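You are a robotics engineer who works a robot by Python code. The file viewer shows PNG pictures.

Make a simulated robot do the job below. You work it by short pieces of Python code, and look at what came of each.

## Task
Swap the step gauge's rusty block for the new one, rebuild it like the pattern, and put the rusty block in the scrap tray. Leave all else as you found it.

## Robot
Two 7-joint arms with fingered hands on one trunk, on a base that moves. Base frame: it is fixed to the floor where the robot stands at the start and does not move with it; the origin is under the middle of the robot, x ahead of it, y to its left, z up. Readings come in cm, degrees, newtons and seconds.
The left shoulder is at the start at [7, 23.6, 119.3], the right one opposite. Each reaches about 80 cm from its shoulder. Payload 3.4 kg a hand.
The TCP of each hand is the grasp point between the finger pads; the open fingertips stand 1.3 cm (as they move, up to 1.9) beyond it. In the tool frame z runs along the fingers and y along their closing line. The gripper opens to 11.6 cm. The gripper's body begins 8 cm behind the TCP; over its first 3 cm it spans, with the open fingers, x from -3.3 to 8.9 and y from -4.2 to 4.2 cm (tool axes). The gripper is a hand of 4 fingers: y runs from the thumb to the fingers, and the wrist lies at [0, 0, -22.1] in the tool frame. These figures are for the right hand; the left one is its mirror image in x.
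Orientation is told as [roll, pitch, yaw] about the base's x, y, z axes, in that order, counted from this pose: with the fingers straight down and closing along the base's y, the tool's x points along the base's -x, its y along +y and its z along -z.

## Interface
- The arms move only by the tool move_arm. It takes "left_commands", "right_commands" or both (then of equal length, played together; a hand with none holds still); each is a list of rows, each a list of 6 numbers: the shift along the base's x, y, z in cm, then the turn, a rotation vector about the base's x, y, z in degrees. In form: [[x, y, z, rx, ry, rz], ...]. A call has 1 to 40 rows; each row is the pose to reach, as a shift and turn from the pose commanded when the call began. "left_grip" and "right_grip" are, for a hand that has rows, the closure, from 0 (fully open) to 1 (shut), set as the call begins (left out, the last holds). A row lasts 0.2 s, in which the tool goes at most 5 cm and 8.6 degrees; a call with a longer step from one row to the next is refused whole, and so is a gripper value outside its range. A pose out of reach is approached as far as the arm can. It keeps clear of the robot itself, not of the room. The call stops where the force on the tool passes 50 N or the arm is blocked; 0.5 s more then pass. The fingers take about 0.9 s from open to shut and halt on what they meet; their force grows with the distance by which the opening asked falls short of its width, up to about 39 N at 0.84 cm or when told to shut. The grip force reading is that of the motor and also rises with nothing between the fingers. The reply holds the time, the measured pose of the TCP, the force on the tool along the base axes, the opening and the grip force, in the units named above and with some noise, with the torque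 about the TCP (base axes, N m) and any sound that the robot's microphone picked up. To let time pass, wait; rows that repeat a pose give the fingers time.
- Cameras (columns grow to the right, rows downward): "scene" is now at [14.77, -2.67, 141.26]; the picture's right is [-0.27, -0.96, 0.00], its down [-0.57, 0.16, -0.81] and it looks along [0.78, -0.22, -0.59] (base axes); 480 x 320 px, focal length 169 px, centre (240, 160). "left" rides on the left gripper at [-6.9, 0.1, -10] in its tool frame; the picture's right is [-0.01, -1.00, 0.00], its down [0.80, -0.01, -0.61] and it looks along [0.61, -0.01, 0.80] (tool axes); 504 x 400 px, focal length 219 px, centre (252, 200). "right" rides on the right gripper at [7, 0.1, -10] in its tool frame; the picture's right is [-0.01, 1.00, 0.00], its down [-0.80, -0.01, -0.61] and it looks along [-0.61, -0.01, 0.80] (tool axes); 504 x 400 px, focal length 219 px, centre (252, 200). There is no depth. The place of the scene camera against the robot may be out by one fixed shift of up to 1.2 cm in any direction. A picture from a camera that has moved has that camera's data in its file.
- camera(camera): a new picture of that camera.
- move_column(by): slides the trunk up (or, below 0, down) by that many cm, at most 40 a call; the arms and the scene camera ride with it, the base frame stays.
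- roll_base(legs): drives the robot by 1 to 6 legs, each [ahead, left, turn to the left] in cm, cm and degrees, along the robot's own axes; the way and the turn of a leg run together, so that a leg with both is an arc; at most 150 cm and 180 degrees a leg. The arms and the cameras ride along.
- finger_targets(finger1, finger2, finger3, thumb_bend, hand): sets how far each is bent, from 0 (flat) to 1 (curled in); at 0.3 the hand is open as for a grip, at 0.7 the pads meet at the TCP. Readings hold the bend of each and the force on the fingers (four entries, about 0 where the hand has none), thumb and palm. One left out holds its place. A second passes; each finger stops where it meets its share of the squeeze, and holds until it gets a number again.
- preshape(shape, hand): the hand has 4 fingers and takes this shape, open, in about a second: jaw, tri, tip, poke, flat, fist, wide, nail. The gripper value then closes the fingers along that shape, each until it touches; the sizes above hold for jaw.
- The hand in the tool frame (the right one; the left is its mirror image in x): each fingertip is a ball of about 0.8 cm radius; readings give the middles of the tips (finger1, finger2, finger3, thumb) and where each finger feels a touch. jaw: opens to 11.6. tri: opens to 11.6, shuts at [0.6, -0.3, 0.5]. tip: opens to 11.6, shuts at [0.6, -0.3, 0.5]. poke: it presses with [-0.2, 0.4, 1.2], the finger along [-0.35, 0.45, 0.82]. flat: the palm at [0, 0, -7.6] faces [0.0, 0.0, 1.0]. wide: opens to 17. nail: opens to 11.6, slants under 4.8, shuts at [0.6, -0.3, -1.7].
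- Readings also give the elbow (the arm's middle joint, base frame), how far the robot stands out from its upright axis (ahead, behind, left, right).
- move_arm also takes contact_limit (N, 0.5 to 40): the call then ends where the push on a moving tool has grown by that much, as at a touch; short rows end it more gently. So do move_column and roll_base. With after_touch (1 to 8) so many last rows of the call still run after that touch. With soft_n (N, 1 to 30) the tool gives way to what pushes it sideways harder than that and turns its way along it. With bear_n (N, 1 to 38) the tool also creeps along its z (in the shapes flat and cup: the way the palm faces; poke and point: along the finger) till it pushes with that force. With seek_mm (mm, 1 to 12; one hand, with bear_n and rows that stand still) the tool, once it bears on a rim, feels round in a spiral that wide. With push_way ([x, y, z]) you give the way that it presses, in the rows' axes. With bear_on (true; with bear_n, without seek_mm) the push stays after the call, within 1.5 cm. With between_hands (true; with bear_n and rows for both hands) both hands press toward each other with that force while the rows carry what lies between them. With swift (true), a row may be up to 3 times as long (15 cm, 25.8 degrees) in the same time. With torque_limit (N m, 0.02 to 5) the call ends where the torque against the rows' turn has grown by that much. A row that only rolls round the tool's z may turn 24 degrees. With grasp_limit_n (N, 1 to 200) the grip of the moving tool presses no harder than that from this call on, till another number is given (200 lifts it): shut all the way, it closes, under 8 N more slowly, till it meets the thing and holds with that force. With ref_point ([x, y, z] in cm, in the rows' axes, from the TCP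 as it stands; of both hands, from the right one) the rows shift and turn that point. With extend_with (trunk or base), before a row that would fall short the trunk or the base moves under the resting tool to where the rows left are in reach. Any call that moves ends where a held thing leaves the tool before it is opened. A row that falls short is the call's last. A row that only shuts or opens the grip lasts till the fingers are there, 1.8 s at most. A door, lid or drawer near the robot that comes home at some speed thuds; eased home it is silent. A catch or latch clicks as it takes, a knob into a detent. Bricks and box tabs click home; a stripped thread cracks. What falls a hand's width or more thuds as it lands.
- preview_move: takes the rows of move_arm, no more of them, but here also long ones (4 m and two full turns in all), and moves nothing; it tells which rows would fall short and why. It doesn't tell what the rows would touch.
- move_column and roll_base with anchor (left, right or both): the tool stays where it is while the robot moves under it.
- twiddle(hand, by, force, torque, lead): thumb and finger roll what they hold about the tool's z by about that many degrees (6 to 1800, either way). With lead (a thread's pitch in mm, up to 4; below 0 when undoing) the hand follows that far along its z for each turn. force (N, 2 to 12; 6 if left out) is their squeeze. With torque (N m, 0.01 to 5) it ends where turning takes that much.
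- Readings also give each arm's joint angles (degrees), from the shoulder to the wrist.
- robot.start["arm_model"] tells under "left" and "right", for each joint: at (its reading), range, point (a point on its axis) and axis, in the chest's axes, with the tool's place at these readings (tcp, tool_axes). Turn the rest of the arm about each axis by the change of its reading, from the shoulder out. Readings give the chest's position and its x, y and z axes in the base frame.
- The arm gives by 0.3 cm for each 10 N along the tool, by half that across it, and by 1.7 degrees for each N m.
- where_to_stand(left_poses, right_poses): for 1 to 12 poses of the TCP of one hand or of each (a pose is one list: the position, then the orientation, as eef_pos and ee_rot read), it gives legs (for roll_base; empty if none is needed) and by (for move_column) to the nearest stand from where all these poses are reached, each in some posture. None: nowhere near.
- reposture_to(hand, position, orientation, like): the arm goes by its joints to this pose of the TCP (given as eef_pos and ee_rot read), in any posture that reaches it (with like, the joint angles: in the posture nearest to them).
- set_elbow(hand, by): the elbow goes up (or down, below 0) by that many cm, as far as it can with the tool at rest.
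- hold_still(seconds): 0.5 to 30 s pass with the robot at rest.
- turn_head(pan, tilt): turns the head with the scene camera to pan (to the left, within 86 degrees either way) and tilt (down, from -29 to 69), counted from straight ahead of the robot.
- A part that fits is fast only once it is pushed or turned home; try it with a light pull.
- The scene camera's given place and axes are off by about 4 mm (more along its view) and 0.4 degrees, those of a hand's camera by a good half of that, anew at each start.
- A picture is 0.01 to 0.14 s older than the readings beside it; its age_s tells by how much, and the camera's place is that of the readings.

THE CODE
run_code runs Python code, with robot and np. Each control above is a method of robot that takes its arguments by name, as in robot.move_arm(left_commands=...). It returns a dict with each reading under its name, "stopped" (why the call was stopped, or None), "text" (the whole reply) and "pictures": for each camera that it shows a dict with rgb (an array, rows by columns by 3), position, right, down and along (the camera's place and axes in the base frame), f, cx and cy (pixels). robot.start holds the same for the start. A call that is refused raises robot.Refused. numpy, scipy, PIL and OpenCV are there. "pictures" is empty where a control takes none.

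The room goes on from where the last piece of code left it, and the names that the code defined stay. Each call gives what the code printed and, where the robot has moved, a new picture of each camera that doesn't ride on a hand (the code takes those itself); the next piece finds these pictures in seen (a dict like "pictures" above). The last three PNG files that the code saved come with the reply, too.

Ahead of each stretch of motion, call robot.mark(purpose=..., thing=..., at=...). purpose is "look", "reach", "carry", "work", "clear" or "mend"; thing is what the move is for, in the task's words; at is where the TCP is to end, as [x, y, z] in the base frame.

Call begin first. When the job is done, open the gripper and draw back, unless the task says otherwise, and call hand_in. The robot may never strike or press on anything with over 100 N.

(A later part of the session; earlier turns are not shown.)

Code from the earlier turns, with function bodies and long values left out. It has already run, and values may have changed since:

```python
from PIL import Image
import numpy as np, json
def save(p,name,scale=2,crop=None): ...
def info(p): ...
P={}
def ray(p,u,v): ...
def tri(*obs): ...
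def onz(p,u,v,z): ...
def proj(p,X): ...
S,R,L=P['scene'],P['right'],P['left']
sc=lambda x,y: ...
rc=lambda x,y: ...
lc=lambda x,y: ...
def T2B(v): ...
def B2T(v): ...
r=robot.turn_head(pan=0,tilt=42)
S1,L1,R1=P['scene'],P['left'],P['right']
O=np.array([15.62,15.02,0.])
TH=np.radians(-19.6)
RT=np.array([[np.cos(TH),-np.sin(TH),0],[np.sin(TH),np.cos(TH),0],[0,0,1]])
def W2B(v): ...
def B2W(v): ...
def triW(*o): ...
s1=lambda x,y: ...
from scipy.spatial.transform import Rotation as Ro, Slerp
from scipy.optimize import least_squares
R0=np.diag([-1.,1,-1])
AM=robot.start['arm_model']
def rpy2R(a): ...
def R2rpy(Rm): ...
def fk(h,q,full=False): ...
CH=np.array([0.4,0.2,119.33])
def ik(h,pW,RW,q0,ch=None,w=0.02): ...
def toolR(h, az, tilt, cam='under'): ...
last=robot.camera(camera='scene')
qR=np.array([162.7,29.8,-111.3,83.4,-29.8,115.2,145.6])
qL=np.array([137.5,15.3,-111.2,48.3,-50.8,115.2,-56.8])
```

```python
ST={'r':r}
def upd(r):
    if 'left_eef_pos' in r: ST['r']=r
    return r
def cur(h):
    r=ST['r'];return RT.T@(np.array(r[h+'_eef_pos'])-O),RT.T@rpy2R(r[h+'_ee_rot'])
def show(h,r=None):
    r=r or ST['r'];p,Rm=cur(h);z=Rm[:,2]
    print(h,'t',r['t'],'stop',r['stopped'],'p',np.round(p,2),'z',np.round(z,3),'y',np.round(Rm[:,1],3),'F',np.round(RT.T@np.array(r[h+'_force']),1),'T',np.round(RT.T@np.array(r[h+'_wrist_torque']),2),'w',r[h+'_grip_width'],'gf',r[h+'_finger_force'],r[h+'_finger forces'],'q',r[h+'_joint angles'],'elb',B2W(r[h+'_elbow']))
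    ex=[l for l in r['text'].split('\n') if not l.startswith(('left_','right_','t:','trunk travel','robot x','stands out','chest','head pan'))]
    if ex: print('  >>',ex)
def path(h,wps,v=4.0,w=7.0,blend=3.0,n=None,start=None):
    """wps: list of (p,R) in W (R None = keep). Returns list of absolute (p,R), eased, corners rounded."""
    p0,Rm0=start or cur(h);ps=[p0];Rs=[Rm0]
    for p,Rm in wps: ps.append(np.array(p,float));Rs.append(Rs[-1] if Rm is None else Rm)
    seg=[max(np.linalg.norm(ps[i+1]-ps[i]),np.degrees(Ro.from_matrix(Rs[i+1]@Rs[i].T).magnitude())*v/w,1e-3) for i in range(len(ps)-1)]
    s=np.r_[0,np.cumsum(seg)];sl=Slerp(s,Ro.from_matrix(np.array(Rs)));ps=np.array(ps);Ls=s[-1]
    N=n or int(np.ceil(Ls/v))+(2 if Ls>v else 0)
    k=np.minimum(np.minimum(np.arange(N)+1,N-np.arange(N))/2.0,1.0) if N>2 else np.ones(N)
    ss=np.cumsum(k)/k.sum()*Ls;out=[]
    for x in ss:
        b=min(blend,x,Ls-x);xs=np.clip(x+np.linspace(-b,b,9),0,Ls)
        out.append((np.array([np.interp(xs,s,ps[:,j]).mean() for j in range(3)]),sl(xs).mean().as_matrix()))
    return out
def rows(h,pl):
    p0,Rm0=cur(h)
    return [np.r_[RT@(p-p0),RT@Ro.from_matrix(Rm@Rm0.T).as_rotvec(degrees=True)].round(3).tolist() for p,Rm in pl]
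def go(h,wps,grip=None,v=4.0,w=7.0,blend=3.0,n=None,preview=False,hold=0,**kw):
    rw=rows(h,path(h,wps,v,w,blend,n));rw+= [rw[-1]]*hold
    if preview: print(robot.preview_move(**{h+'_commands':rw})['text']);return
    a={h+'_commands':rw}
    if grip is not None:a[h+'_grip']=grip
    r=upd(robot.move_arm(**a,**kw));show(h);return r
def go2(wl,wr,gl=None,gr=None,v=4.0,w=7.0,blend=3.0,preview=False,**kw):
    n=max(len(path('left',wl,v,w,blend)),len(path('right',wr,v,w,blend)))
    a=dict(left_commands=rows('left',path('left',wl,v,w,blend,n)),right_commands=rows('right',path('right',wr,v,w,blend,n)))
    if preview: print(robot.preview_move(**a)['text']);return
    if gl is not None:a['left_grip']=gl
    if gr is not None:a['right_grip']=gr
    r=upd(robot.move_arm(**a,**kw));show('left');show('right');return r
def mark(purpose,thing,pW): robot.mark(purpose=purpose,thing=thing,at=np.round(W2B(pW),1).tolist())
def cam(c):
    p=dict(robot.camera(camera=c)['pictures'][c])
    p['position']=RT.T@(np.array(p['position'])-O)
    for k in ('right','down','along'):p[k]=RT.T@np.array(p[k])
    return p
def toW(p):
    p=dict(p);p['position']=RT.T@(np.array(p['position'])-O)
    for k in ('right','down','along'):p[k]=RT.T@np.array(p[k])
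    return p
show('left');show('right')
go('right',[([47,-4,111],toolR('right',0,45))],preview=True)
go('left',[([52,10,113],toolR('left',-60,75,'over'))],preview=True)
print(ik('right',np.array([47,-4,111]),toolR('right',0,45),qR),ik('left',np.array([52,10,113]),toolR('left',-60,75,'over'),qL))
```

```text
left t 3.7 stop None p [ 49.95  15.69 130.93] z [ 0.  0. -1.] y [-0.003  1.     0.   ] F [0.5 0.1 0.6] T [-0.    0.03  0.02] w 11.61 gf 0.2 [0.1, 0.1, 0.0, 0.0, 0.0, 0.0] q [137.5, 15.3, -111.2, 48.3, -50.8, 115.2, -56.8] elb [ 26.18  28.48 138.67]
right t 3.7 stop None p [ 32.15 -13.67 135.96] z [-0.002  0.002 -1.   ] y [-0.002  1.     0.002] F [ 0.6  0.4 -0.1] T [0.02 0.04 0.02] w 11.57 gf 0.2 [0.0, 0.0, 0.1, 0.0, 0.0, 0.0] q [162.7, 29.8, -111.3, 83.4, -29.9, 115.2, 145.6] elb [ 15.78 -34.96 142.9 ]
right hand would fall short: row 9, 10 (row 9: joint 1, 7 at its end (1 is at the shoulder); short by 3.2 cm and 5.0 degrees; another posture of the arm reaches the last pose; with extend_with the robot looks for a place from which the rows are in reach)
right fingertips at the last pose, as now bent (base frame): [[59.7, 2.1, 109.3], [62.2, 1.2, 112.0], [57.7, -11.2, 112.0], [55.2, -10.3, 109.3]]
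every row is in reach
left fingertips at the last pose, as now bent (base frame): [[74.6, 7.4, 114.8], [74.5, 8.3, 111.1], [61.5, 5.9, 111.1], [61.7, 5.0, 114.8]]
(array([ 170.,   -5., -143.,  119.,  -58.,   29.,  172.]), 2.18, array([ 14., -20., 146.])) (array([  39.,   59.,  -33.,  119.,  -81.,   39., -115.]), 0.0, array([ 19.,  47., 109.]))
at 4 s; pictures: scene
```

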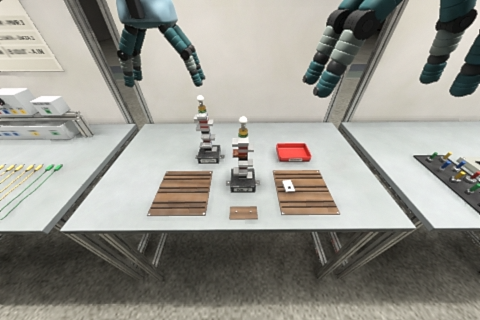

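```python
def fkfast(h,q):
    m=AM[h];Rm=np.eye(3);t=np.zeros(3);pts=[]
    for i in range(7):
        a=AX[h][i];p=PT[h][i];pts.append(Rm@p+t);an=np.radians(q[i]-m['at'][i]);K=KK[h][i]
        Ri=np.eye(3)+np.sin(an)*K+(1-np.cos(an))*K@K
        t=t+Rm@(p-Ri@p);Rm=Rm@Ri
    return Rm@np.array(m['tcp'])+t,Rm@np.array(m['tool_axes']).T,pts
AX={h:[np.array(a)/np.linalg.norm(a) for a in AM[h]['axis']] for h in AM};PT={h:np.array(AM[h]['point']) for h in AM}
KK={h:[np.array([[0,-a[2],a[1]],[a[2],0,-a[0]],[-a[1],a[0],0]]) for a in AX[h]] for h in AM}
def ik(h,pW,RW,q0,ch=None,w=0.05):
    ch=CH if ch is None else np.array(ch)
    rg=np.array(AM[h]['range']);mid=rg.mean(1);half=(rg[:,1]-rg[:,0])/2
    def f(q):
        p,Rm,_=fkfast(h,q)
        return np.r_[p+ch-pW,15*(Rm-RW).ravel(),w*10*((q-mid)/half)**3]
    s=least_squares(f,np.clip(q0,rg[:,0]+.1,rg[:,1]-.1),bounds=(rg[:,0],rg[:,1]),x_scale=1.0,max_nfev=80)
    e=f(s.x);return np.round(s.x).astype(int).tolist(),round(float(np.linalg.norm(e[:12])),2),np.round(fkfast(h,s.x)[2][3]+ch).astype(int).tolist()
for fam,q0 in (('A',[100,25,-80,85,-95,75,130]),('B',[100,25,-80,85,85,-75,-40])):
  for az in (0,30,90):
    print(fam,az)
    for p in ([50,-3,112],[58.4,-.5,119],[58.4,-.5,102],[48,-20,88],[63,-30,88]):
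        print('    ',p,ik('right',np.array(p),toolR('right',az,32),q0))
print(np.round(toolR('right',30,32),2), R2rpy(toolR('right',30,32)))
```

```text
A 0
     [50, -3, 112] ([112, 26, -92, 107, -100, 87, 172], 0.02, [31, -33, 129])
     [58.4, -0.5, 119] ([120, 12, -97, 75, -90, 82, 154], 0.01, [31, -26, 133])
     [58.4, -0.5, 102] ([89, 16, -86, 87, -121, 83, 162], 0.02, [34, -28, 119])
     [48, -20, 88] ([31, 54, -51, 125, -150, 79, 148], 0.02, [18, -44, 105])
     [63, -30, 88] ([62, 52, -74, 85, -125, 56, 129], 0.01, [24, -43, 111])
A 30
     [50, -3, 112] ([108, 36, -89, 111, -95, 74, 138], 0.01, [30, -37, 127])
     [58.4, -0.5, 119] ([114, 21, -90, 79, -85, 75, 121], 0.0, [31, -31, 130])
     [58.4, -0.5, 102] ([90, 26, -87, 91, -109, 67, 129], 0.01, [33, -33, 119])
     [48, -20, 88] ([37, 66, -56, 122, -127, 57, 114], 0.01, [16, -47, 110])
     [63, -30, 88] ([65, 54, -75, 76, -96, 49, 78], 0.0, [24, -44, 112])
A 90
     [50, -3, 112] ([102, 36, -86, 89, -62, 75, 54], 0.0, [30, -37, 124])
     [58.4, -0.5, 119] ([109, 12, -90, 44, -53, 88, 38], 0.01, [33, -26, 129])
     [58.4, -0.5, 102] ([89, 20, -85, 62, -68, 73, 38], 0.0, [34, -30, 119])
     [48, -20, 88] ([61, 60, -75, 94, -76, 65, 24], 0.0, [21, -46, 112])
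     [63, -30, 88] ([75, 24, -75, 12, -70, 84, -16], 1.49, [33, -32, 114])
B 0
     [50, -3, 112] ([116, 25, -97, 107, 83, -83, -7], 0.0, [30, -32, 131])
     [58.4, -0.5, 119] ([117, 12, -93, 75, 86, -85, -27], 0.01, [32, -26, 132])
     [58.4, -0.5, 102] ([95, 16, -94, 87, 64, -78, -15], 0.0, [34, -28, 122])
     [48, -20, 88] ([52, 60, -74, 125, 35, -73, -21], 0.01, [20, -46, 110])
     [63, -30, 88] ([56, 51, -64, 85, 51, -60, -54], 0.0, [24, -43, 110])
B 30
     [50, -3, 112] ([105, 36, -86, 111, 83, -75, -43], 0.0, [30, -37, 126])
     [58.4, -0.5, 119] ([109, 21, -84, 79, 90, -79, -59], 0.0, [32, -30, 129])
     [58.4, -0.5, 102] ([86, 26, -83, 91, 68, -69, -52], 0.0, [33, -33, 118])
     [48, -20, 88] ([41, 67, -60, 122, 53, -56, -65], 0.0, [17, -48, 110])
     [63, -30, 88] ([55, 52, -59, 76, 76, -55, -103], 0.0, [23, -43, 110])
B 90
     [50, -3, 112] ([91, 34, -71, 89, 108, -83, -123], 0.01, [31, -37, 121])
     [58.4, -0.5, 119] ([102, 10, -71, 44, 109, -94, -139], 0.02, [34, -26, 126])
     [58.4, -0.5, 102] ([81, 18, -70, 62, 98, -79, -140], 0.01, [34, -29, 116])
     [48, -20, 88] ([46, 56, -55, 94, 96, -73, -154], 0.01, [21, -45, 109])
     [63, -30, 88] ([64, 37, -55, 47, 90, -81, -172], 4.12, [29, -38, 111])
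[[-0.73 -0.5   0.46]
 [-0.42  0.87  0.26]
 [-0.53  0.   -0.85]] [  0. -32.  30.]
at 4 s; pictures: none, as the robot has not moved
```

```python
tgt=[50.3,-5.2,113]
go('right',[(tgt,toolR('right',30,36))],preview=True)
mark('reach','top of the step gauge',tgt)
go('right',[(tgt,toolR('right',30,36))])
R2=cam('right');info(R2)
def saveR(p,name,scale=2,crop=None,rot=True):
    a=np.asarray(p['rgb']).astype(np.uint8)
    if rot:a=a[::-1,::-1]
    im=Image.fromarray(a)
    if crop: im=im.crop(crop)
    im.resize((int(im.width*scale),int(im.height*scale)),Image.BICUBIC).save(name)
saveR(R2,'r.png',2.5)
saveR(R2,'r2.png',5,(170,80,340,400))
```

```text
every row is in reach
right fingertips at the last pose, as now bent (base frame): [[58.7, -0.4, 111.5], [61.7, 0.2, 113.7], [64.1, -12.8, 113.7], [61.0, -13.4, 111.5]]
right t 6.6 stop None p [ 50.12  -5.22 113.11] z [ 0.507  0.295 -0.81 ] y [-0.498  0.867  0.004] F [-0.5  0.4  1.3] T [0. 0. 0.] w 11.57 gf 0.1 [0.0, 0.1, 0.0, 0.0, 0.0, 0.0] q [137.1, 37.9, -118.6, 116.3, -82.0, 51.2, 137.3] elb [ 24.07 -38.   135.48]
  >> ["right joints allow a turn about the tool's z of: [50.0, -310.0]"]
{'position': [40.226, -10.866, 116.93], 'right': [-0.493, 0.87, 0.009], 'down': [0.253, 0.133, 0.958], 'along': [0.833, 0.474, -0.286], 'f': 218.8, 'cx': 252.0, 'cy': 200.0, 'age_s': 0.121, 'rgb': None}
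at 7 s; pictures: scene, r.png, r2.png
```

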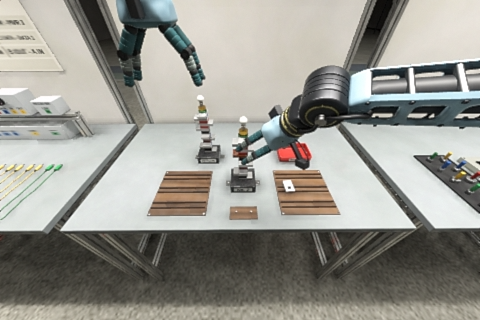

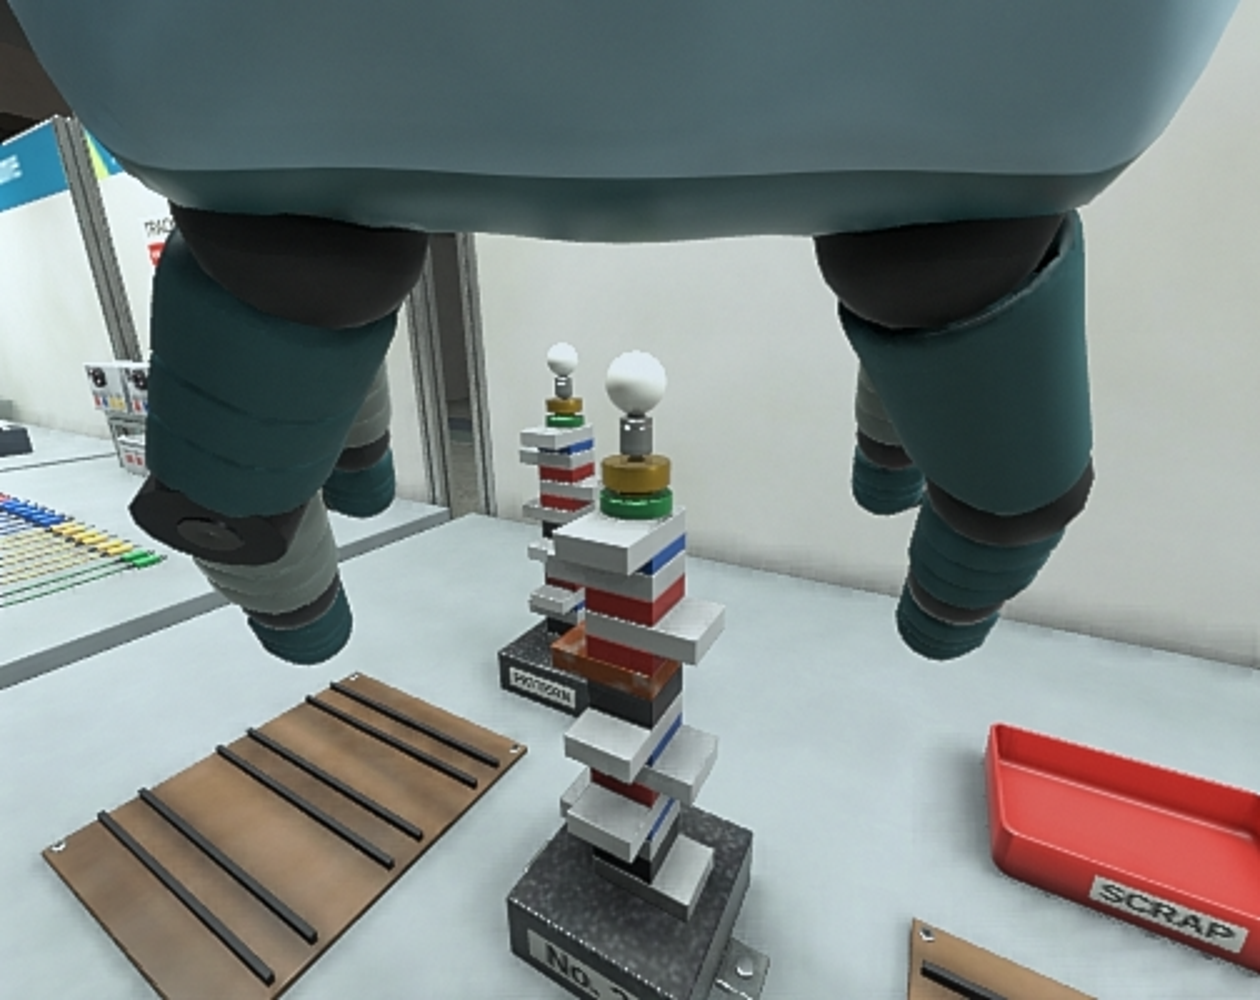

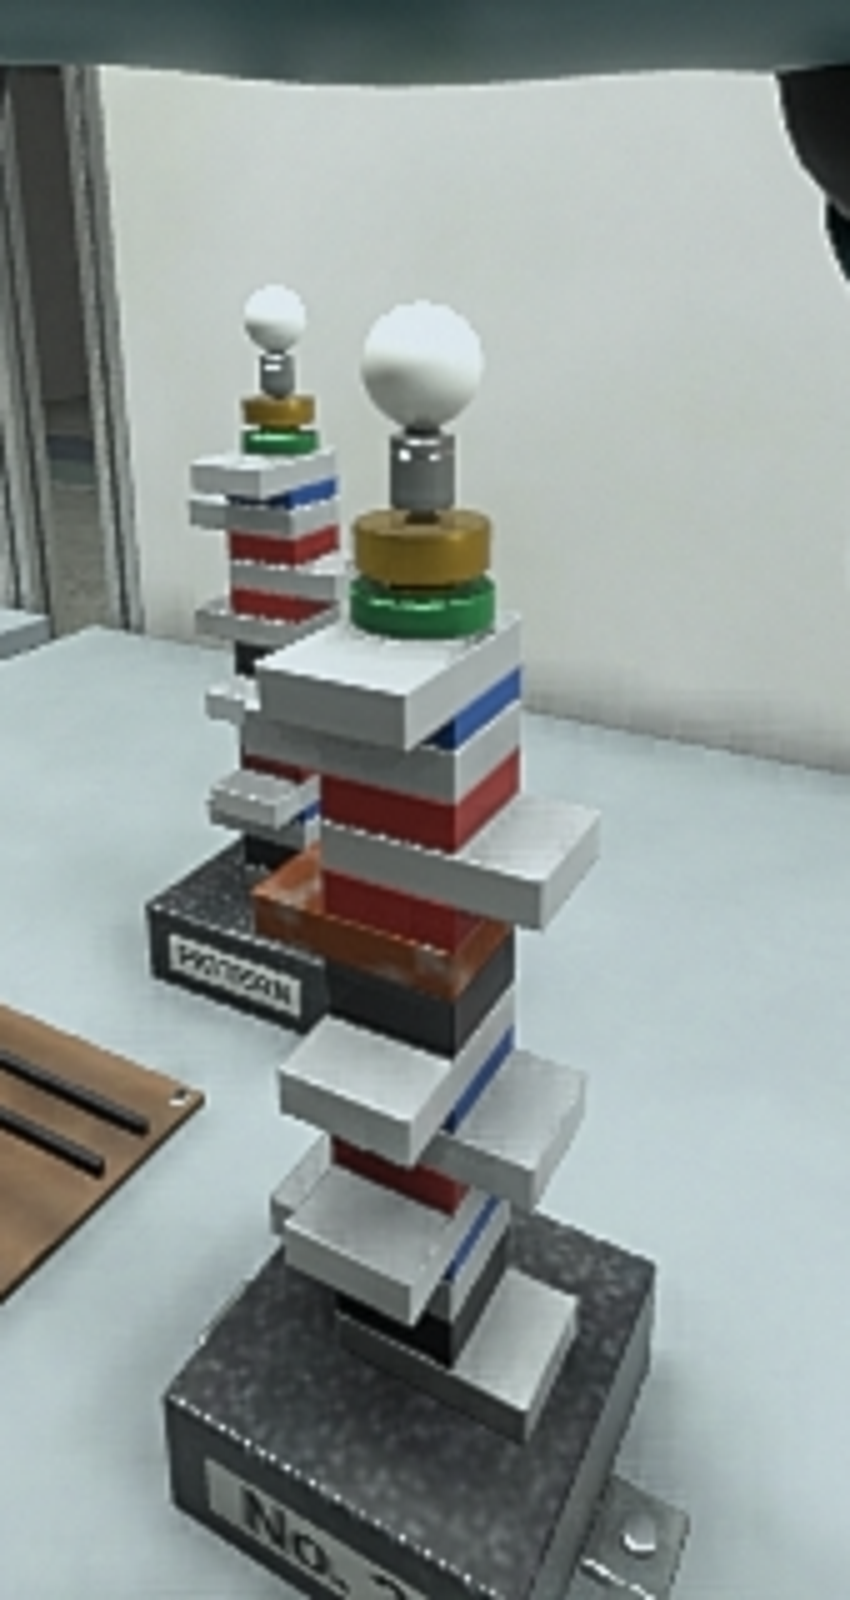

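```python
SW,RW0,LW0,S1W,L1W,R1W=[toW(p) for p in (S,R,L,S1,L1,R1)]
def rr(p,x,y,crop=(170,80),s=5): return (p,504-(crop[0]+x/s),400-(crop[1]+y/s))
r2=lambda x,y:rr(R2,x,y)
def onplane(p,u,v,ax,val):
    o,d=ray(p,u,v);return np.round(o+d*(val-o[ax])/d[ax],2)
print('ball',tri(r2(423,364),(S1W,140+619/6,70+297/6),(R1W,225+760/8,145+795/8),(RW0,235+390/7,150+900/7)))
print('top block front-left top corner',tri(r2(257,664),(L1W,290+602/7,287/7)))
print('top block front-right top corner',tri(r2(407,697),(L1W,290+812/7,287/7)))
print('top block front-left bottom',tri(r2(259,710),(L1W,290+575/7,286/7)))
print('base front left top',tri(r2(165,1397),(L1W,290+140/7,311/7),(R1W,225+742/8,145+150/8)))
print('block5 front-left top corner',tri(r2(280,1071),(L1W,290+402/7,268/7)))
print('L board far right screw',tri(r2(180,1098),(R1W,225+903/8,145+352/8),(RW0,235+505/7,150+528/7)))
print('pattern ball',tri(r2(276,317),(S1W,140+363/6,70+168/6),(SW,165+177/12,100+97/12)))
saveR(R2,'r2.png',12,(205,130,305,230))
saveR(R2,'r3.png',12,(205,205,305,305))
```

```text
ball (array([ 59.58,  -0.2 , 115.6 ]), array([0.39, 0.52, 0.32, 0.15]))
top block front-left top corner (array([ 56.36,   1.56, 109.72]), array([0.21, 0.21]))
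top block front-right top corner (array([ 56.38,  -1.85, 109.7 ]), array([0.26, 0.26]))
top block front-left bottom (array([ 56.35,   1.58, 108.75]), array([0.2, 0.2]))
base front left top (array([55.14,  4.93, 89.67]), array([0.08, 0.4 , 0.36]))
block5 front-left top corner (array([ 56.44,   1.57, 100.14]), array([0.21, 0.21]))
L board far right screw (array([65.9 , 14.26, 86.54]), array([0.18, 0.14, 0.09]))
pattern ball (array([ 75.7 ,  14.65, 115.65]), array([0.52, 0.17, 0.49]))
at 7 s; pictures: r2.png, r3.png
```

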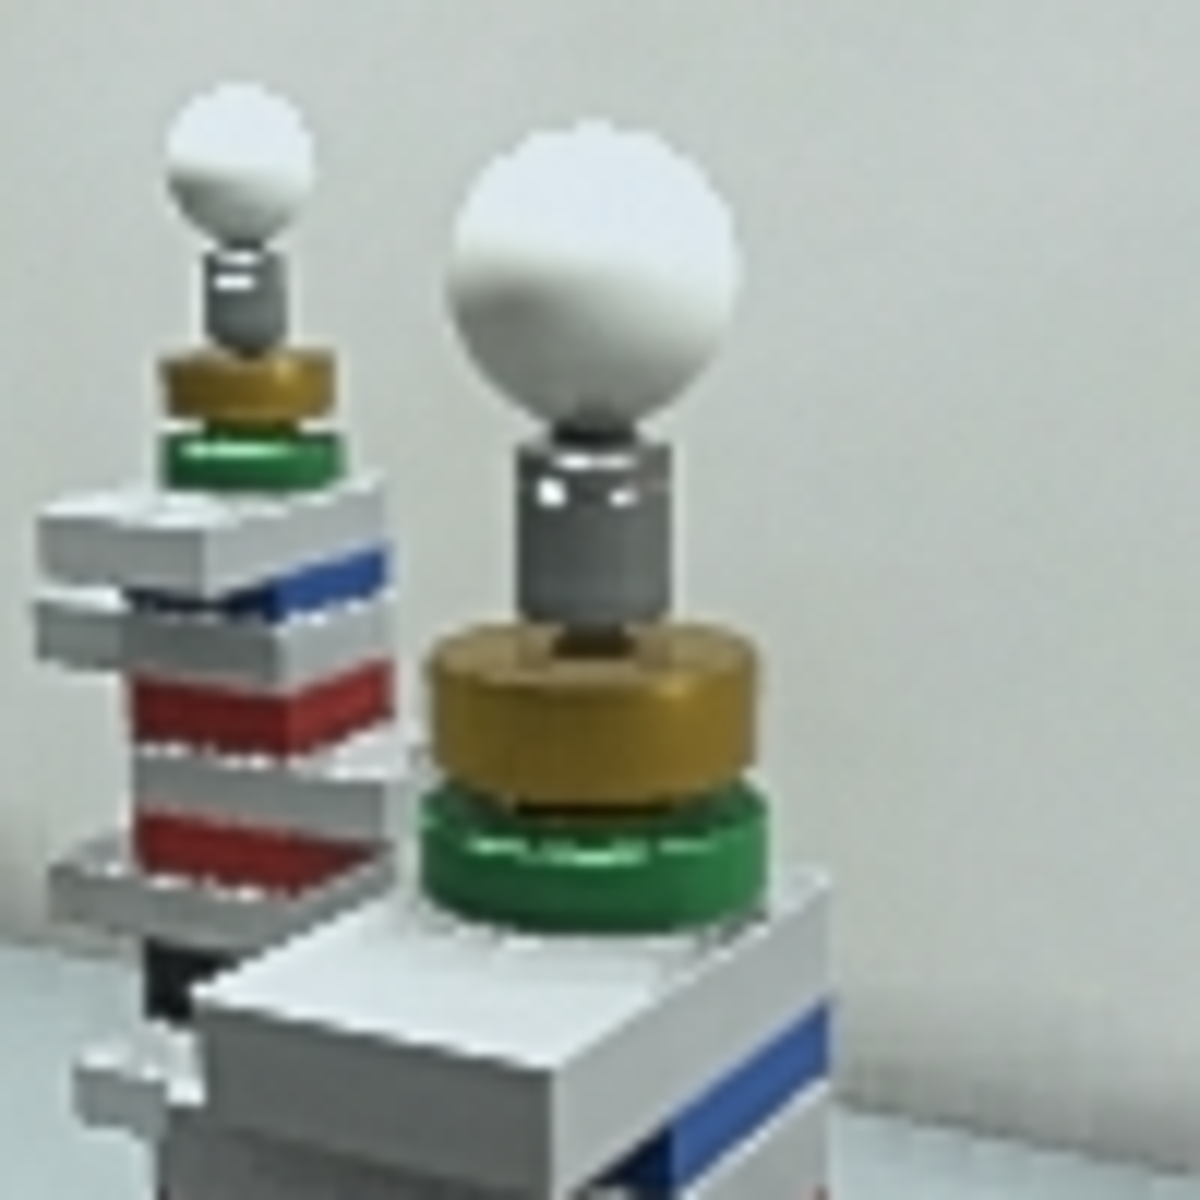

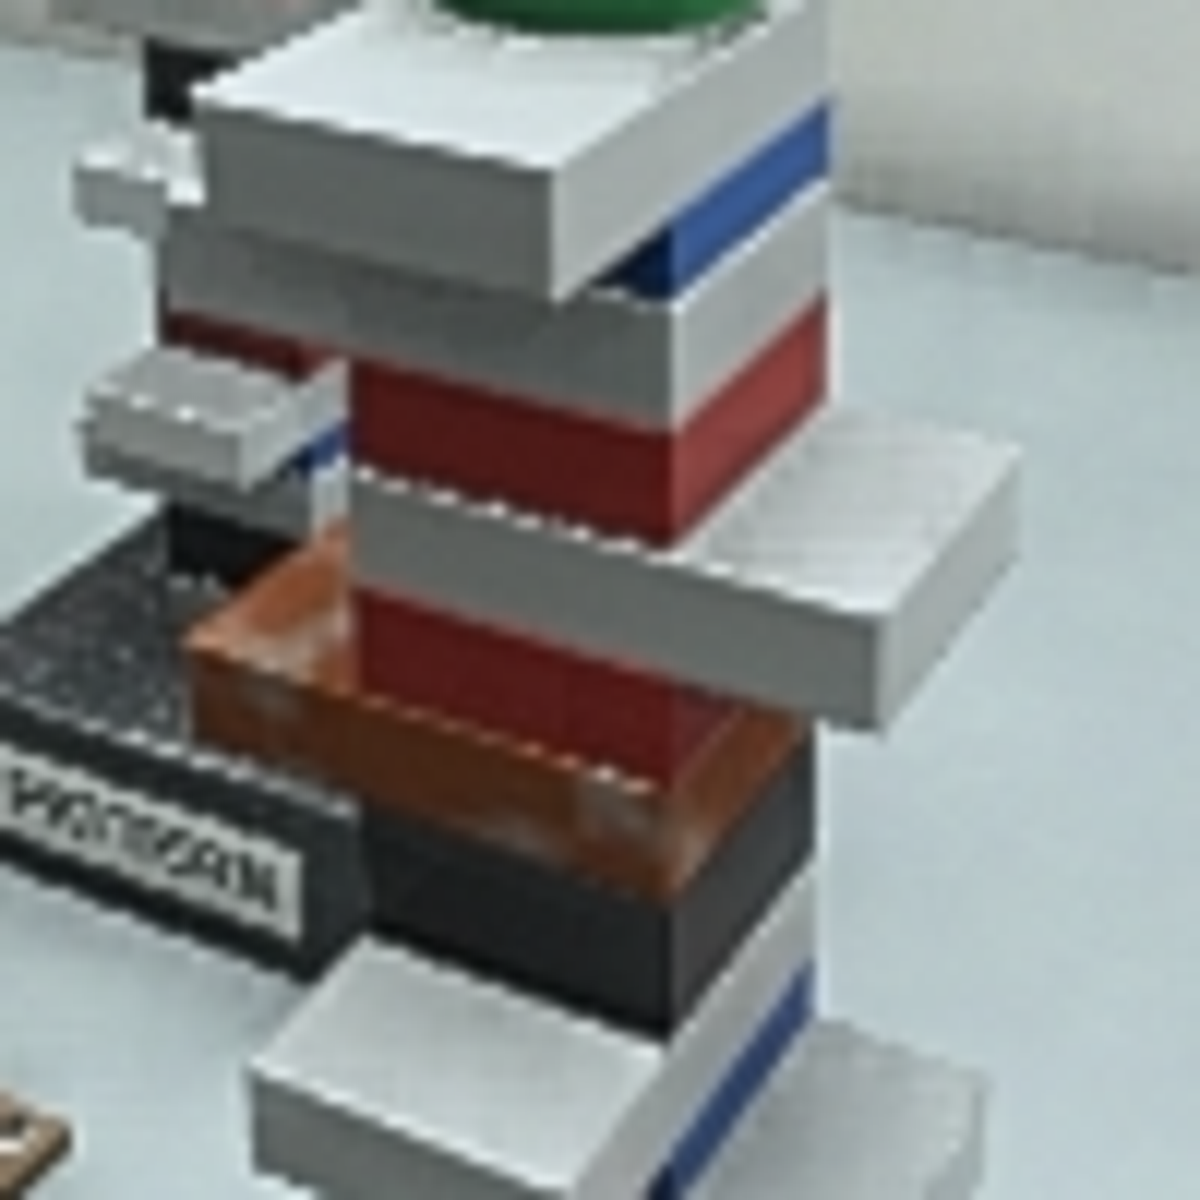

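```python
r3=lambda x,y:rr(R2,x,y,(205,205),12); r4=lambda x,y:rr(R2,x,y,(205,130),12)
for n,y in dict(blue_top=228,L_top=300,red_top=428,R_top=545,red2_top=672,rust_top=790,black_top=900,F2_top=1040).items():
    print(n,onplane(*r3(672,y),1,-1.85))
print('F',onplane(*r3(555,170),1,-1.85),onplane(*r3(555,300),1,-1.85),onplane(*r3(830,100),1,-1.85),onplane(*r3(828,400),1,-1.85))
print('R end',onplane(*r3(878,617),0,58.25),onplane(*r3(878,732),0,58.25),'L end',onplane(*r3(190,642),0,58.25))
for n,(x,y) in dict(ball_top=(595,122),ball_l=(450,275),ball_r=(742,275),cap_top_l=(518,445),cap_bot_l=(520,615),cap_bot_r=(670,615),rod_l=(557,640),rod_r=(630,640),nut_top_l=(430,655),nut_bot_l=(432,775),nut_bot_r=(758,775),green_top_l=(422,805),green_bot_l=(422,890),green_bot_r=(768,890)).items():
    o,d=ray(*r4(x,y));nrm=np.array([np.cos(np.radians(28.7)),np.sin(np.radians(28.7)),0]);X=o+d*((np.array([59.95,-.14,0])-o)@nrm)/(d@nrm);print(n,np.round(X,2),round(float((X-[59.95,-.14,0])@[-nrm[1],nrm[0],0]),2))
print('rails L board')
for a,b in (((103,815),(268,978)),((145,792),(312,937)),((220,748),(388,863)),((252,731),(418,835)),((310,699),(472,782)),((335,686),(495,763))):
    print(onplane(*rr(R2,*a,(0,0),2.5),2,86.9),onplane(*rr(R2,*b,(0,0),2.5),2,86.9))
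print('tray',[onplane(R1W,u/2,v/2,2,89) for u,v in ((400,415),(487,415),(404,464),(487,464))])
print('R rails',[onplane(R1W,u/2,v/2,2,86.9) for u,v in ((364,272),(503,270),(368,287),(503,285),(372,318),(503,316),(375,331),(503,330),(381,358),(503,357),(384,370),(503,369))])
print('new',[onplane(L1W,290+u/7,v/7,2,88.0) for u,v in ((872,379),(1000,367),(1080,120),(940,130),(958,299))])
poses=[([60,0,122],30,0),([60,0,111],30,0),([46,2.6,89],30,0),([46,-2.6,89],30,0),([60,0,118],90,36),([60,0,102],90,36),([48,-31,87.5],90,36),([48,-15,87.5],90,36),([55.5,-31,87.5],90,36),([56.5,-18,87.5],0,36),([74,-24,90],30,25)]
for st in ([8,0,0],[8,0,8],[10,0,5],[10,5,5],[12,-2,3]):
    print(st)
    for p,az,t in poses: print('   ',p,az,t,ik('right',np.array(p),toolR('right',az,t),[100,25,-80,85,-85,75,140-az],ch=CH+st))
```

```text
blue_top [ 57.77  -1.85 108.61]
L_top [ 57.77  -1.85 107.98]
red_top [ 57.78  -1.85 106.82]
R_top [ 57.78  -1.85 105.73]
red2_top [ 57.79  -1.85 104.51]
rust_top [ 57.8   -1.85 103.34]
black_top [ 57.8   -1.85 102.21]
F2_top [ 57.81  -1.85 100.74]
F [ 55.88  -1.85 109.77] [ 55.86  -1.85 108.74] [ 60.9   -1.85 108.7 ] [ 61.    -1.85 105.66]
R end [ 58.25  -3.54 105.28] [ 58.25  -3.56 104.2 ] L end [ 58.25   3.74 102.9 ]
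ball_top [ 5.9880e+01 -2.0000e-02  1.1641e+02] 0.14
ball_l [ 59.3    1.05 115.19] 1.36
ball_r [ 60.47  -1.1  115.17] -1.09
cap_top_l [ 59.56   0.57 113.76] 0.81
cap_bot_l [ 59.56   0.57 112.28] 0.81
cap_bot_r [ 60.19  -0.57 112.27] -0.49
rod_l [ 59.71   0.29 112.05] 0.49
rod_r [ 60.02  -0.27 112.05] -0.14
nut_top_l [ 59.18   1.27 111.93] 1.6
nut_bot_l [ 59.18   1.27 110.84] 1.61
nut_bot_r [ 60.56  -1.26 110.83] -1.28
green_top_l [ 59.13   1.36 110.56] 1.71
green_bot_l [ 59.12   1.38 109.77] 1.73
green_bot_r [ 60.61  -1.35 109.76] -1.38
rails L board
[47.91 33.91 86.9 ] [47.9  14.24 86.9 ]
[50.14 33.83 86.9 ] [50.1  14.22 86.9 ]
[54.89 34.01 86.9 ] [54.84 14.36 86.9 ]
[57.13 33.88 86.9 ] [57.04 14.36 86.9 ]
[61.81 33.76 86.9 ] [61.85 14.52 86.9 ]
[64.02 33.6  86.9 ] [64.   14.36 86.9 ]
tray [array([ 71.12, -31.24,  89.  ]), array([ 71.26, -16.7 ,  89.  ]), array([ 82.66, -32.26,  89.  ]), array([ 82.82, -17.07,  89.  ])]
R rails [array([ 47.36, -32.99,  86.9 ]), array([ 47.25, -13.79,  86.9 ]), array([ 49.53, -32.87,  86.9 ]), array([ 49.41, -13.81,  86.9 ]), array([ 54.34, -33.22,  86.9 ]), array([ 54.2 , -13.86,  86.9 ]), array([ 56.49, -33.18,  86.9 ]), array([ 56.51, -13.88,  86.9 ]), array([ 61.25, -33.12,  86.9 ]), array([ 61.25, -13.93,  86.9 ]), array([ 63.51, -33.04,  86.9 ]), array([ 63.5 , -13.95,  86.9 ])]
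new [array([ 54.02, -17.13,  88.  ]), array([ 54.34, -20.69,  88.  ]), array([ 59.8 , -20.01,  88.  ]), array([ 59.55, -16.39,  88.  ]), array([ 55.91, -18.69,  88.  ])]
[8, 0, 0]
    [60, 0, 122] 30 0 ([124, -5, -104, 39, -55, 106, 104], 0.04, [38, -18, 134])
    [60, 0, 111] 30 0 ([115, 5, -104, 62, -62, 92, 114], 0.01, [40, -23, 131])
    [46, 2.6, 89] 30 0 ([88, 13, -102, 101, -95, 78, 148], 0.01, [42, -27, 118])
    [46, -2.6, 89] 30 0 ([87, 24, -102, 109, -97, 79, 146], 0.01, [41, -32, 117])
    [60, 0, 118] 90 36 ([107, 28, -85, 76, -56, 77, 51], 0.0, [39, -34, 127])
    [60, 0, 102] 90 36 ([85, 32, -82, 86, -72, 66, 50], 0.0, [40, -36, 118])
    [48, -31, 87.5] 90 36 ([37, 83, -57, 101, -62, 65, 3], 0.0, [20, -50, 116])
    [48, -15, 87.5] 90 36 ([47, 67, -67, 115, -82, 57, 35], 0.0, [25, -48, 111])
    [55.5, -31, 87.5] 90 36 ([58, 68, -73, 82, -62, 71, 2], 0.0, [26, -48, 113])
    [56.5, -18, 87.5] 0 36 ([28, 50, -51, 124, -158, 79, 150], 0.03, [26, -43, 103])
    [74, -24, 90] 30 25 ([75, 40, -83, 64, -97, 59, 84], 0.0, [37, -39, 114])
[8, 0, 8]
    [60, 0, 122] 30 0 ([118, 3, -104, 58, -60, 95, 112], 0.01, [40, -22, 140])
    [60, 0, 111] 30 0 ([106, 8, -103, 69, -71, 86, 118], 0.01, [42, -24, 134])
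    [46, 2.6, 89] 30 0 ([70, 13, -98, 94, -110, 79, 145], 0.01, [41, -27, 118])
    [46, -2.6, 89] 30 0 ([69, 23, -98, 103, -112, 79, 143], 0.01, [40, -32, 118])
    [60, 0, 118] 90 36 ([96, 31, -84, 84, -64, 71, 51], 0.0, [40, -35, 130])
    [60, 0, 102] 90 36 ([74, 31, -81, 84, -79, 62, 46], 0.0, [39, -35, 121])
    [48, -31, 87.5] 90 36 ([32, 74, -61, 91, -64, 59, -4], 0.0, [22, -49, 120])
    [48, -15, 87.5] 90 36 ([38, 61, -68, 105, -87, 51, 28], 0.0, [26, -46, 116])
    [55.5, -31, 87.5] 90 36 ([49, 61, -71, 71, -64, 66, -6], 0.0, [28, -46, 118])
    [56.5, -18, 87.5] 0 36 ([36, 51, -72, 114, -164, 66, 161], 0.07, [27, -43, 112])
    [74, -24, 90] 30 25 ([67, 34, -82, 55, -97, 51, 78], 0.0, [38, -36, 118])
[10, 0, 5]
    [60, 0, 122] 30 0 ([123, 5, -105, 61, -55, 97, 114], 0.01, [40, -23, 139])
    [60, 0, 111] 30 0 ([111, 10, -104, 74, -67, 87, 121], 0.01, [43, -25, 134])
    [46, 2.6, 89] 30 0 ([75, 14, -99, 101, -107, 80, 150], 0.01, [43, -27, 117])
    [46, -2.6, 89] 30 0 ([74, 25, -99, 110, -109, 81, 148], 0.01, [42, -32, 117])
    [60, 0, 118] 90 36 ([100, 33, -83, 88, -62, 72, 55], 0.0, [41, -36, 129])
    [60, 0, 102] 90 36 ([77, 35, -81, 92, -79, 63, 51], 0.0, [41, -37, 119])
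    [48, -31, 87.5] 90 36 ([27, 81, -55, 100, -63, 58, -2], 0.0, [22, -50, 119])
    [48, -15, 87.5] 90 36 ([38, 66, -66, 113, -87, 52, 32], 0.0, [26, -47, 114])
    [55.5, -31, 87.5] 90 36 ([48, 68, -69, 81, -64, 66, -2], 0.0, [27, -48, 117])
    [56.5, -18, 87.5] 0 36 ([29, 53, -63, 122, -164, 71, 158], 0.05, [27, -44, 109])
    [74, -24, 90] 30 25 ([69, 42, -82, 68, -100, 54, 86], 0.0, [38, -39, 117])
[10, 5, 5]
    [60, 0, 122] 30 0 ([125, 14, -106, 70, -56, 96, 113], 0.01, [40, -22, 139])
    [60, 0, 111] 30 0 ([112, 19, -105, 82, -68, 86, 119], 0.01, [42, -25, 134])
    [46, 2.6, 89] 30 0 ([74, 24, -99, 109, -109, 81, 148], 0.01, [42, -27, 117])
    [46, -2.6, 89] 30 0 ([72, 35, -97, 116, -111, 81, 143], 0.01, [40, -32, 117])
    [60, 0, 118] 90 36 ([100, 41, -84, 91, -59, 75, 51], 0.0, [39, -34, 129])
    [60, 0, 102] 90 36 ([76, 43, -80, 94, -76, 64, 46], 0.0, [39, -35, 120])
    [48, -31, 87.5] 90 36 ([27, 83, -56, 92, -57, 63, -11], 0.0, [21, -45, 120])
    [48, -15, 87.5] 90 36 ([33, 72, -62, 111, -79, 53, 21], 0.0, [24, -44, 116])
    [55.5, -31, 87.5] 90 36 ([50, 69, -71, 73, -60, 71, -11], 0.0, [27, -43, 117])
    [56.5, -18, 87.5] 0 36 ([3, 49, -32, 123, -164, 69, 139], 0.03, [21, -38, 106])
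    [74, -24, 90] 30 25 ([68, 45, -80, 65, -96, 54, 77], 0.0, [37, -36, 117])
[12, -2, 3]
    [60, 0, 122] 30 0 ([126, 2, -104, 60, -52, 98, 116], 0.01, [42, -24, 138])
    [60, 0, 111] 30 0 ([115, 7, -104, 75, -63, 87, 124], 0.01, [44, -26, 133])
    [46, 2.6, 89] 30 0 ([79, 10, -100, 103, -104, 81, 155], 0.01, [46, -27, 117])
    [46, -2.6, 89] 30 0 ([78, 21, -100, 112, -106, 81, 153], 0.01, [45, -33, 116])
    [60, 0, 118] 90 36 ([103, 32, -83, 90, -61, 72, 60], 0.0, [43, -37, 128])
    [60, 0, 102] 90 36 ([80, 34, -82, 96, -80, 62, 58], 0.0, [43, -38, 118])
    [48, -31, 87.5] 90 36 ([20, 86, -49, 109, -63, 55, 3], 0.0, [22, -53, 119])
    [48, -15, 87.5] 90 36 ([38, 68, -66, 121, -91, 52, 40], 0.01, [28, -50, 113])
    [55.5, -31, 87.5] 90 36 ([45, 72, -66, 92, -65, 64, 4], 0.0, [28, -51, 116])
    [56.5, -18, 87.5] 0 36 ([34, 53, -68, 128, -164, 77, 163], 0.05, [30, -45, 107])
    [74, -24, 90] 30 25 ([70, 45, -82, 78, -104, 56, 94], 0.0, [39, -43, 115])
at 7 s; pictures: none, as the robot has not moved
```

```python
POST=np.array([59.9,0.03])
RV=toolR('right',90,0)
RL=toolR('left',-45,92,'over')
wl=[([44.2,14.3,110.9],RL)];wr=[([50.5,-3,121],toolR('right',55,18)),([51.9,0.6,122.5],RV)]
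go2(wl,wr,preview=True)
print(ik('left',np.array([44.2,14.3,110.9]),RL,qL))
```

```text
left hand would fall short: row 13, 14, 15, 16, 17 (row 13: joint 4 at its end (1 is at the shoulder); short by 1.4 cm and 6.0 degrees; another posture of the arm reaches the last pose; with extend_with the robot looks for a place from which the rows are in reach)
left fingertips at the last pose, as now bent (base frame): [[68.2, 16.2, 112.9], [68.3, 16.1, 109.1], [56.3, 10.5, 109.1], [56.3, 10.6, 112.9]]
right fingertips at the last pose, as now bent (base frame): [[57.9, -1.4, 121.9], [59.1, 2.2, 121.9], [71.6, -2.2, 121.9], [70.3, -5.7, 121.9]]
([15, 94, -39, 142, -84, -21, -111], 0.03, [9, 51, 120])
at 7 s; pictures: scene
```

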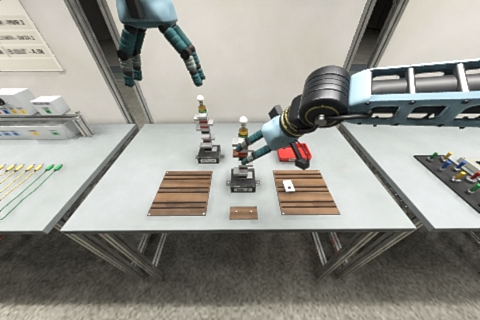

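```python
RL=toolR('left',-60,92,'over')
wl=[([44.0,15.0,110.9],RL)]
print(ik('left',np.array([44.0,15.0,110.9]),RL,qL))
n=max(len(path('left',wl)),len(path('right',wr)))
pv=robot.preview_move(left_commands=rows('left',path('left',wl,n=n)),right_commands=rows('right',path('right',wr,n=n)))['text'];print(pv)
if 'fall short' not in pv:
    mark('reach','ball on top of the step gauge',[59.9,0.6,122.5])
    go2(wl,wr)
    upd(robot.roll_base(legs=[[8,0,0]]));show('left');show('right');print(ST['r']['robot x, y, heading'],ST['r']['chest position'])
    r=upd(robot.preshape(shape='tip',hand='right'));print(r['right_fingertips'],r['right_bend'],r['right_grip_width'])
    L3=cam('left');R3=cam('right');saveR(L3,'l.png',2.5,rot=False);saveR(R3,'r.png',2.5)
```

```text
([137, 103, -147, 136, -22, 20, -172], 2.64, [6, 51, 114])
left hand would fall short: row 17, 18 (row 17: joint 3, 7 at its end (1 is at the shoulder); short by 0.9 cm and 5.0 degrees; another posture of the arm reaches the last pose; with extend_with the robot looks for a place from which the rows are in reach)
left fingertips at the last pose, as now bent (base frame): [[68.7, 15.3, 112.9], [68.7, 15.2, 109.1], [55.7, 12.8, 109.1], [55.7, 12.9, 112.9]]
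right fingertips at the last pose, as now bent (base frame): [[57.9, -1.4, 121.9], [59.1, 2.2, 121.9], [71.6, -2.2, 121.9], [70.3, -5.7, 121.9]]
at 7 s; pictures: scene
```

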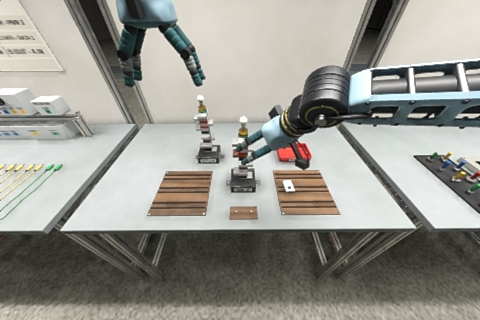

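```python
for az,t,p in ((-60,80,[45,15,114]),(-65,80,[46,15,114]),(-70,85,[47,15,113]),(-60,75,[45,15,117]),(-60,85,[46,14,114]),(-70,92,[48,15,112])):
    Rm=toolR('left',az,t,'over');print(az,t,p,'cam',np.round(np.array(p)+[8,0,0]+Rm@[-6.9,0,-10],1),robot.preview_move(left_commands=rows('left',path('left',[(p,Rm)])))['text'][:130])
```

```text
-60 80 [45, 15, 114] cam [ 48.7  22.5 122.5] every row is in reach
left fingertips at the last pose, as now bent (base frame): [[69.7, 14.6, 115.9], [69.6, 15.2, 112.1], [56.6
-65 80 [46, 15, 114] cam [ 50.3  22.8 122.5] every row is in reach
left fingertips at the last pose, as now bent (base frame): [[70.6, 13.7, 115.9], [70.6, 14.3, 112.1], [57.4
-70 85 [47, 15, 113] cam [ 51.8  23.8 120.7] every row is in reach
left fingertips at the last pose, as now bent (base frame): [[71.5, 12.9, 114.9], [71.5, 13.2, 111.1], [58.3
-60 75 [45, 15, 117] cam [ 49.1  21.8 126.3] every row is in reach
left fingertips at the last pose, as now bent (base frame): [[69.7, 14.4, 118.8], [69.5, 15.4, 115.1], [56.5
-60 85 [46, 14, 114] cam [ 49.3  22.1 121.7] left hand would fall short: row 17 (row 17: joint 7 at its end (1 is at the shoulder); short by 0.4 cm and 2.0 degrees; another po
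-70 92 [48, 15, 112] cam [ 52.5  24.6 118.5] every row is in reach
left fingertips at the last pose, as now bent (base frame): [[72.5, 12.8, 114.0], [72.5, 12.7, 110.2], [59.3
at 7 s; pictures: scene
```

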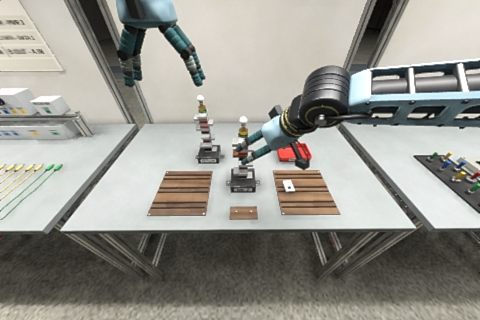

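```python
RL=toolR('left',-60,80,'over')
wl=[([45.0,15.0,114],RL)]
mark('reach','ball on top of the step gauge',[59.9,0.6,122.5])
go2(wl,wr)
L3=cam('left')
upd(robot.roll_base(legs=[[8,0,0]]));show('left');show('right');print(ST['r']['robot x, y, heading'],ST['r']['chest position'])
r=upd(robot.preshape(shape='tip',hand='right'));print(r['right_fingertips'],r['right_bend'],r['right_grip_width'])
L4=cam('left');R4=cam('right');saveR(L3,'l0.png',2.5,rot=False);saveR(L4,'l.png',2.5,rot=False);saveR(R4,'r.png',2.5)
```

```text
left t 11.4 stop None p [ 44.84  15.07 114.12] z [ 0.494 -0.852 -0.174] y [0.865 0.501 0.003] F [ 0.2  0.4 -0.9] T [0.04 0.   0.  ] w 11.61 gf 0.1 [0.1, 0.0, 0.1, 0.0, 0.1, 0.0] q [115.4, 92.9, -117.5, 133.1, -29.0, 21.5, -155.5] elb [  8.52  51.43 118.69]
  >> ["left joints allow a turn about the tool's z of: [20.0, -330.0]", "right joints allow a turn about the tool's z of: [130.0, -220.0]"]
right t 11.4 stop None p [ 51.88   0.65 122.44] z [-0.     0.007 -1.   ] y [-1.    -0.003 -0.   ] F [0.2 0.2 0. ] T [0.01 0.05 0.02] w 11.57 gf 0.1 [0.0, 0.0, 0.0, 0.1, 0.0, 0.1] q [124.4, -4.6, -101.9, 39.3, -56.6, 106.9, 45.4] elb [ 29.78 -18.41 134.05]
  >> ["left joints allow a turn about the tool's z of: [20.0, -330.0]", "right joints allow a turn about the tool's z of: [130.0, -220.0]"]
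left t 13.4 stop None p [ 53.01  15.24 114.01] z [ 0.495 -0.851 -0.175] y [0.864 0.503 0.002] F [1.2 0.5 0.5] T [-0.02  0.02  0.  ] w 11.61 gf 0.1 [0.0, 0.0, 0.1, 0.0, 0.0, 0.0] q [115.4, 92.8, -117.5, 133.1, -28.9, 21.5, -155.6] elb [ 17.03  51.17 118.73]
right t 13.4 stop None p [ 60.     0.73 122.43] z [ 0.003  0.009 -1.   ] y [-1.    -0.007 -0.003] F [ 0.3 -0.3 -0.4] T [ 0.   -0.04 -0.02] w 11.57 gf 0.0 [0.0, 0.1, 0.1, 0.0, 0.0, 0.0] q [124.4, -4.4, -101.9, 39.5, -56.6, 106.8, 45.4] elb [ 37.9  -18.33 134.19]
[23.64, 12.65, -19.3] [23.86, 12.5, 119.22]
[[1.79, 6.53, 0.47], [-1.89, 6.62, 0.52], [-1.86, -6.6, 0.52], [1.92, -6.58, 0.5]] [0.3, 0.3, 0.3, 0.3] 11.57
at 14 s; pictures: scene, l0.png, l.png, r.png
```

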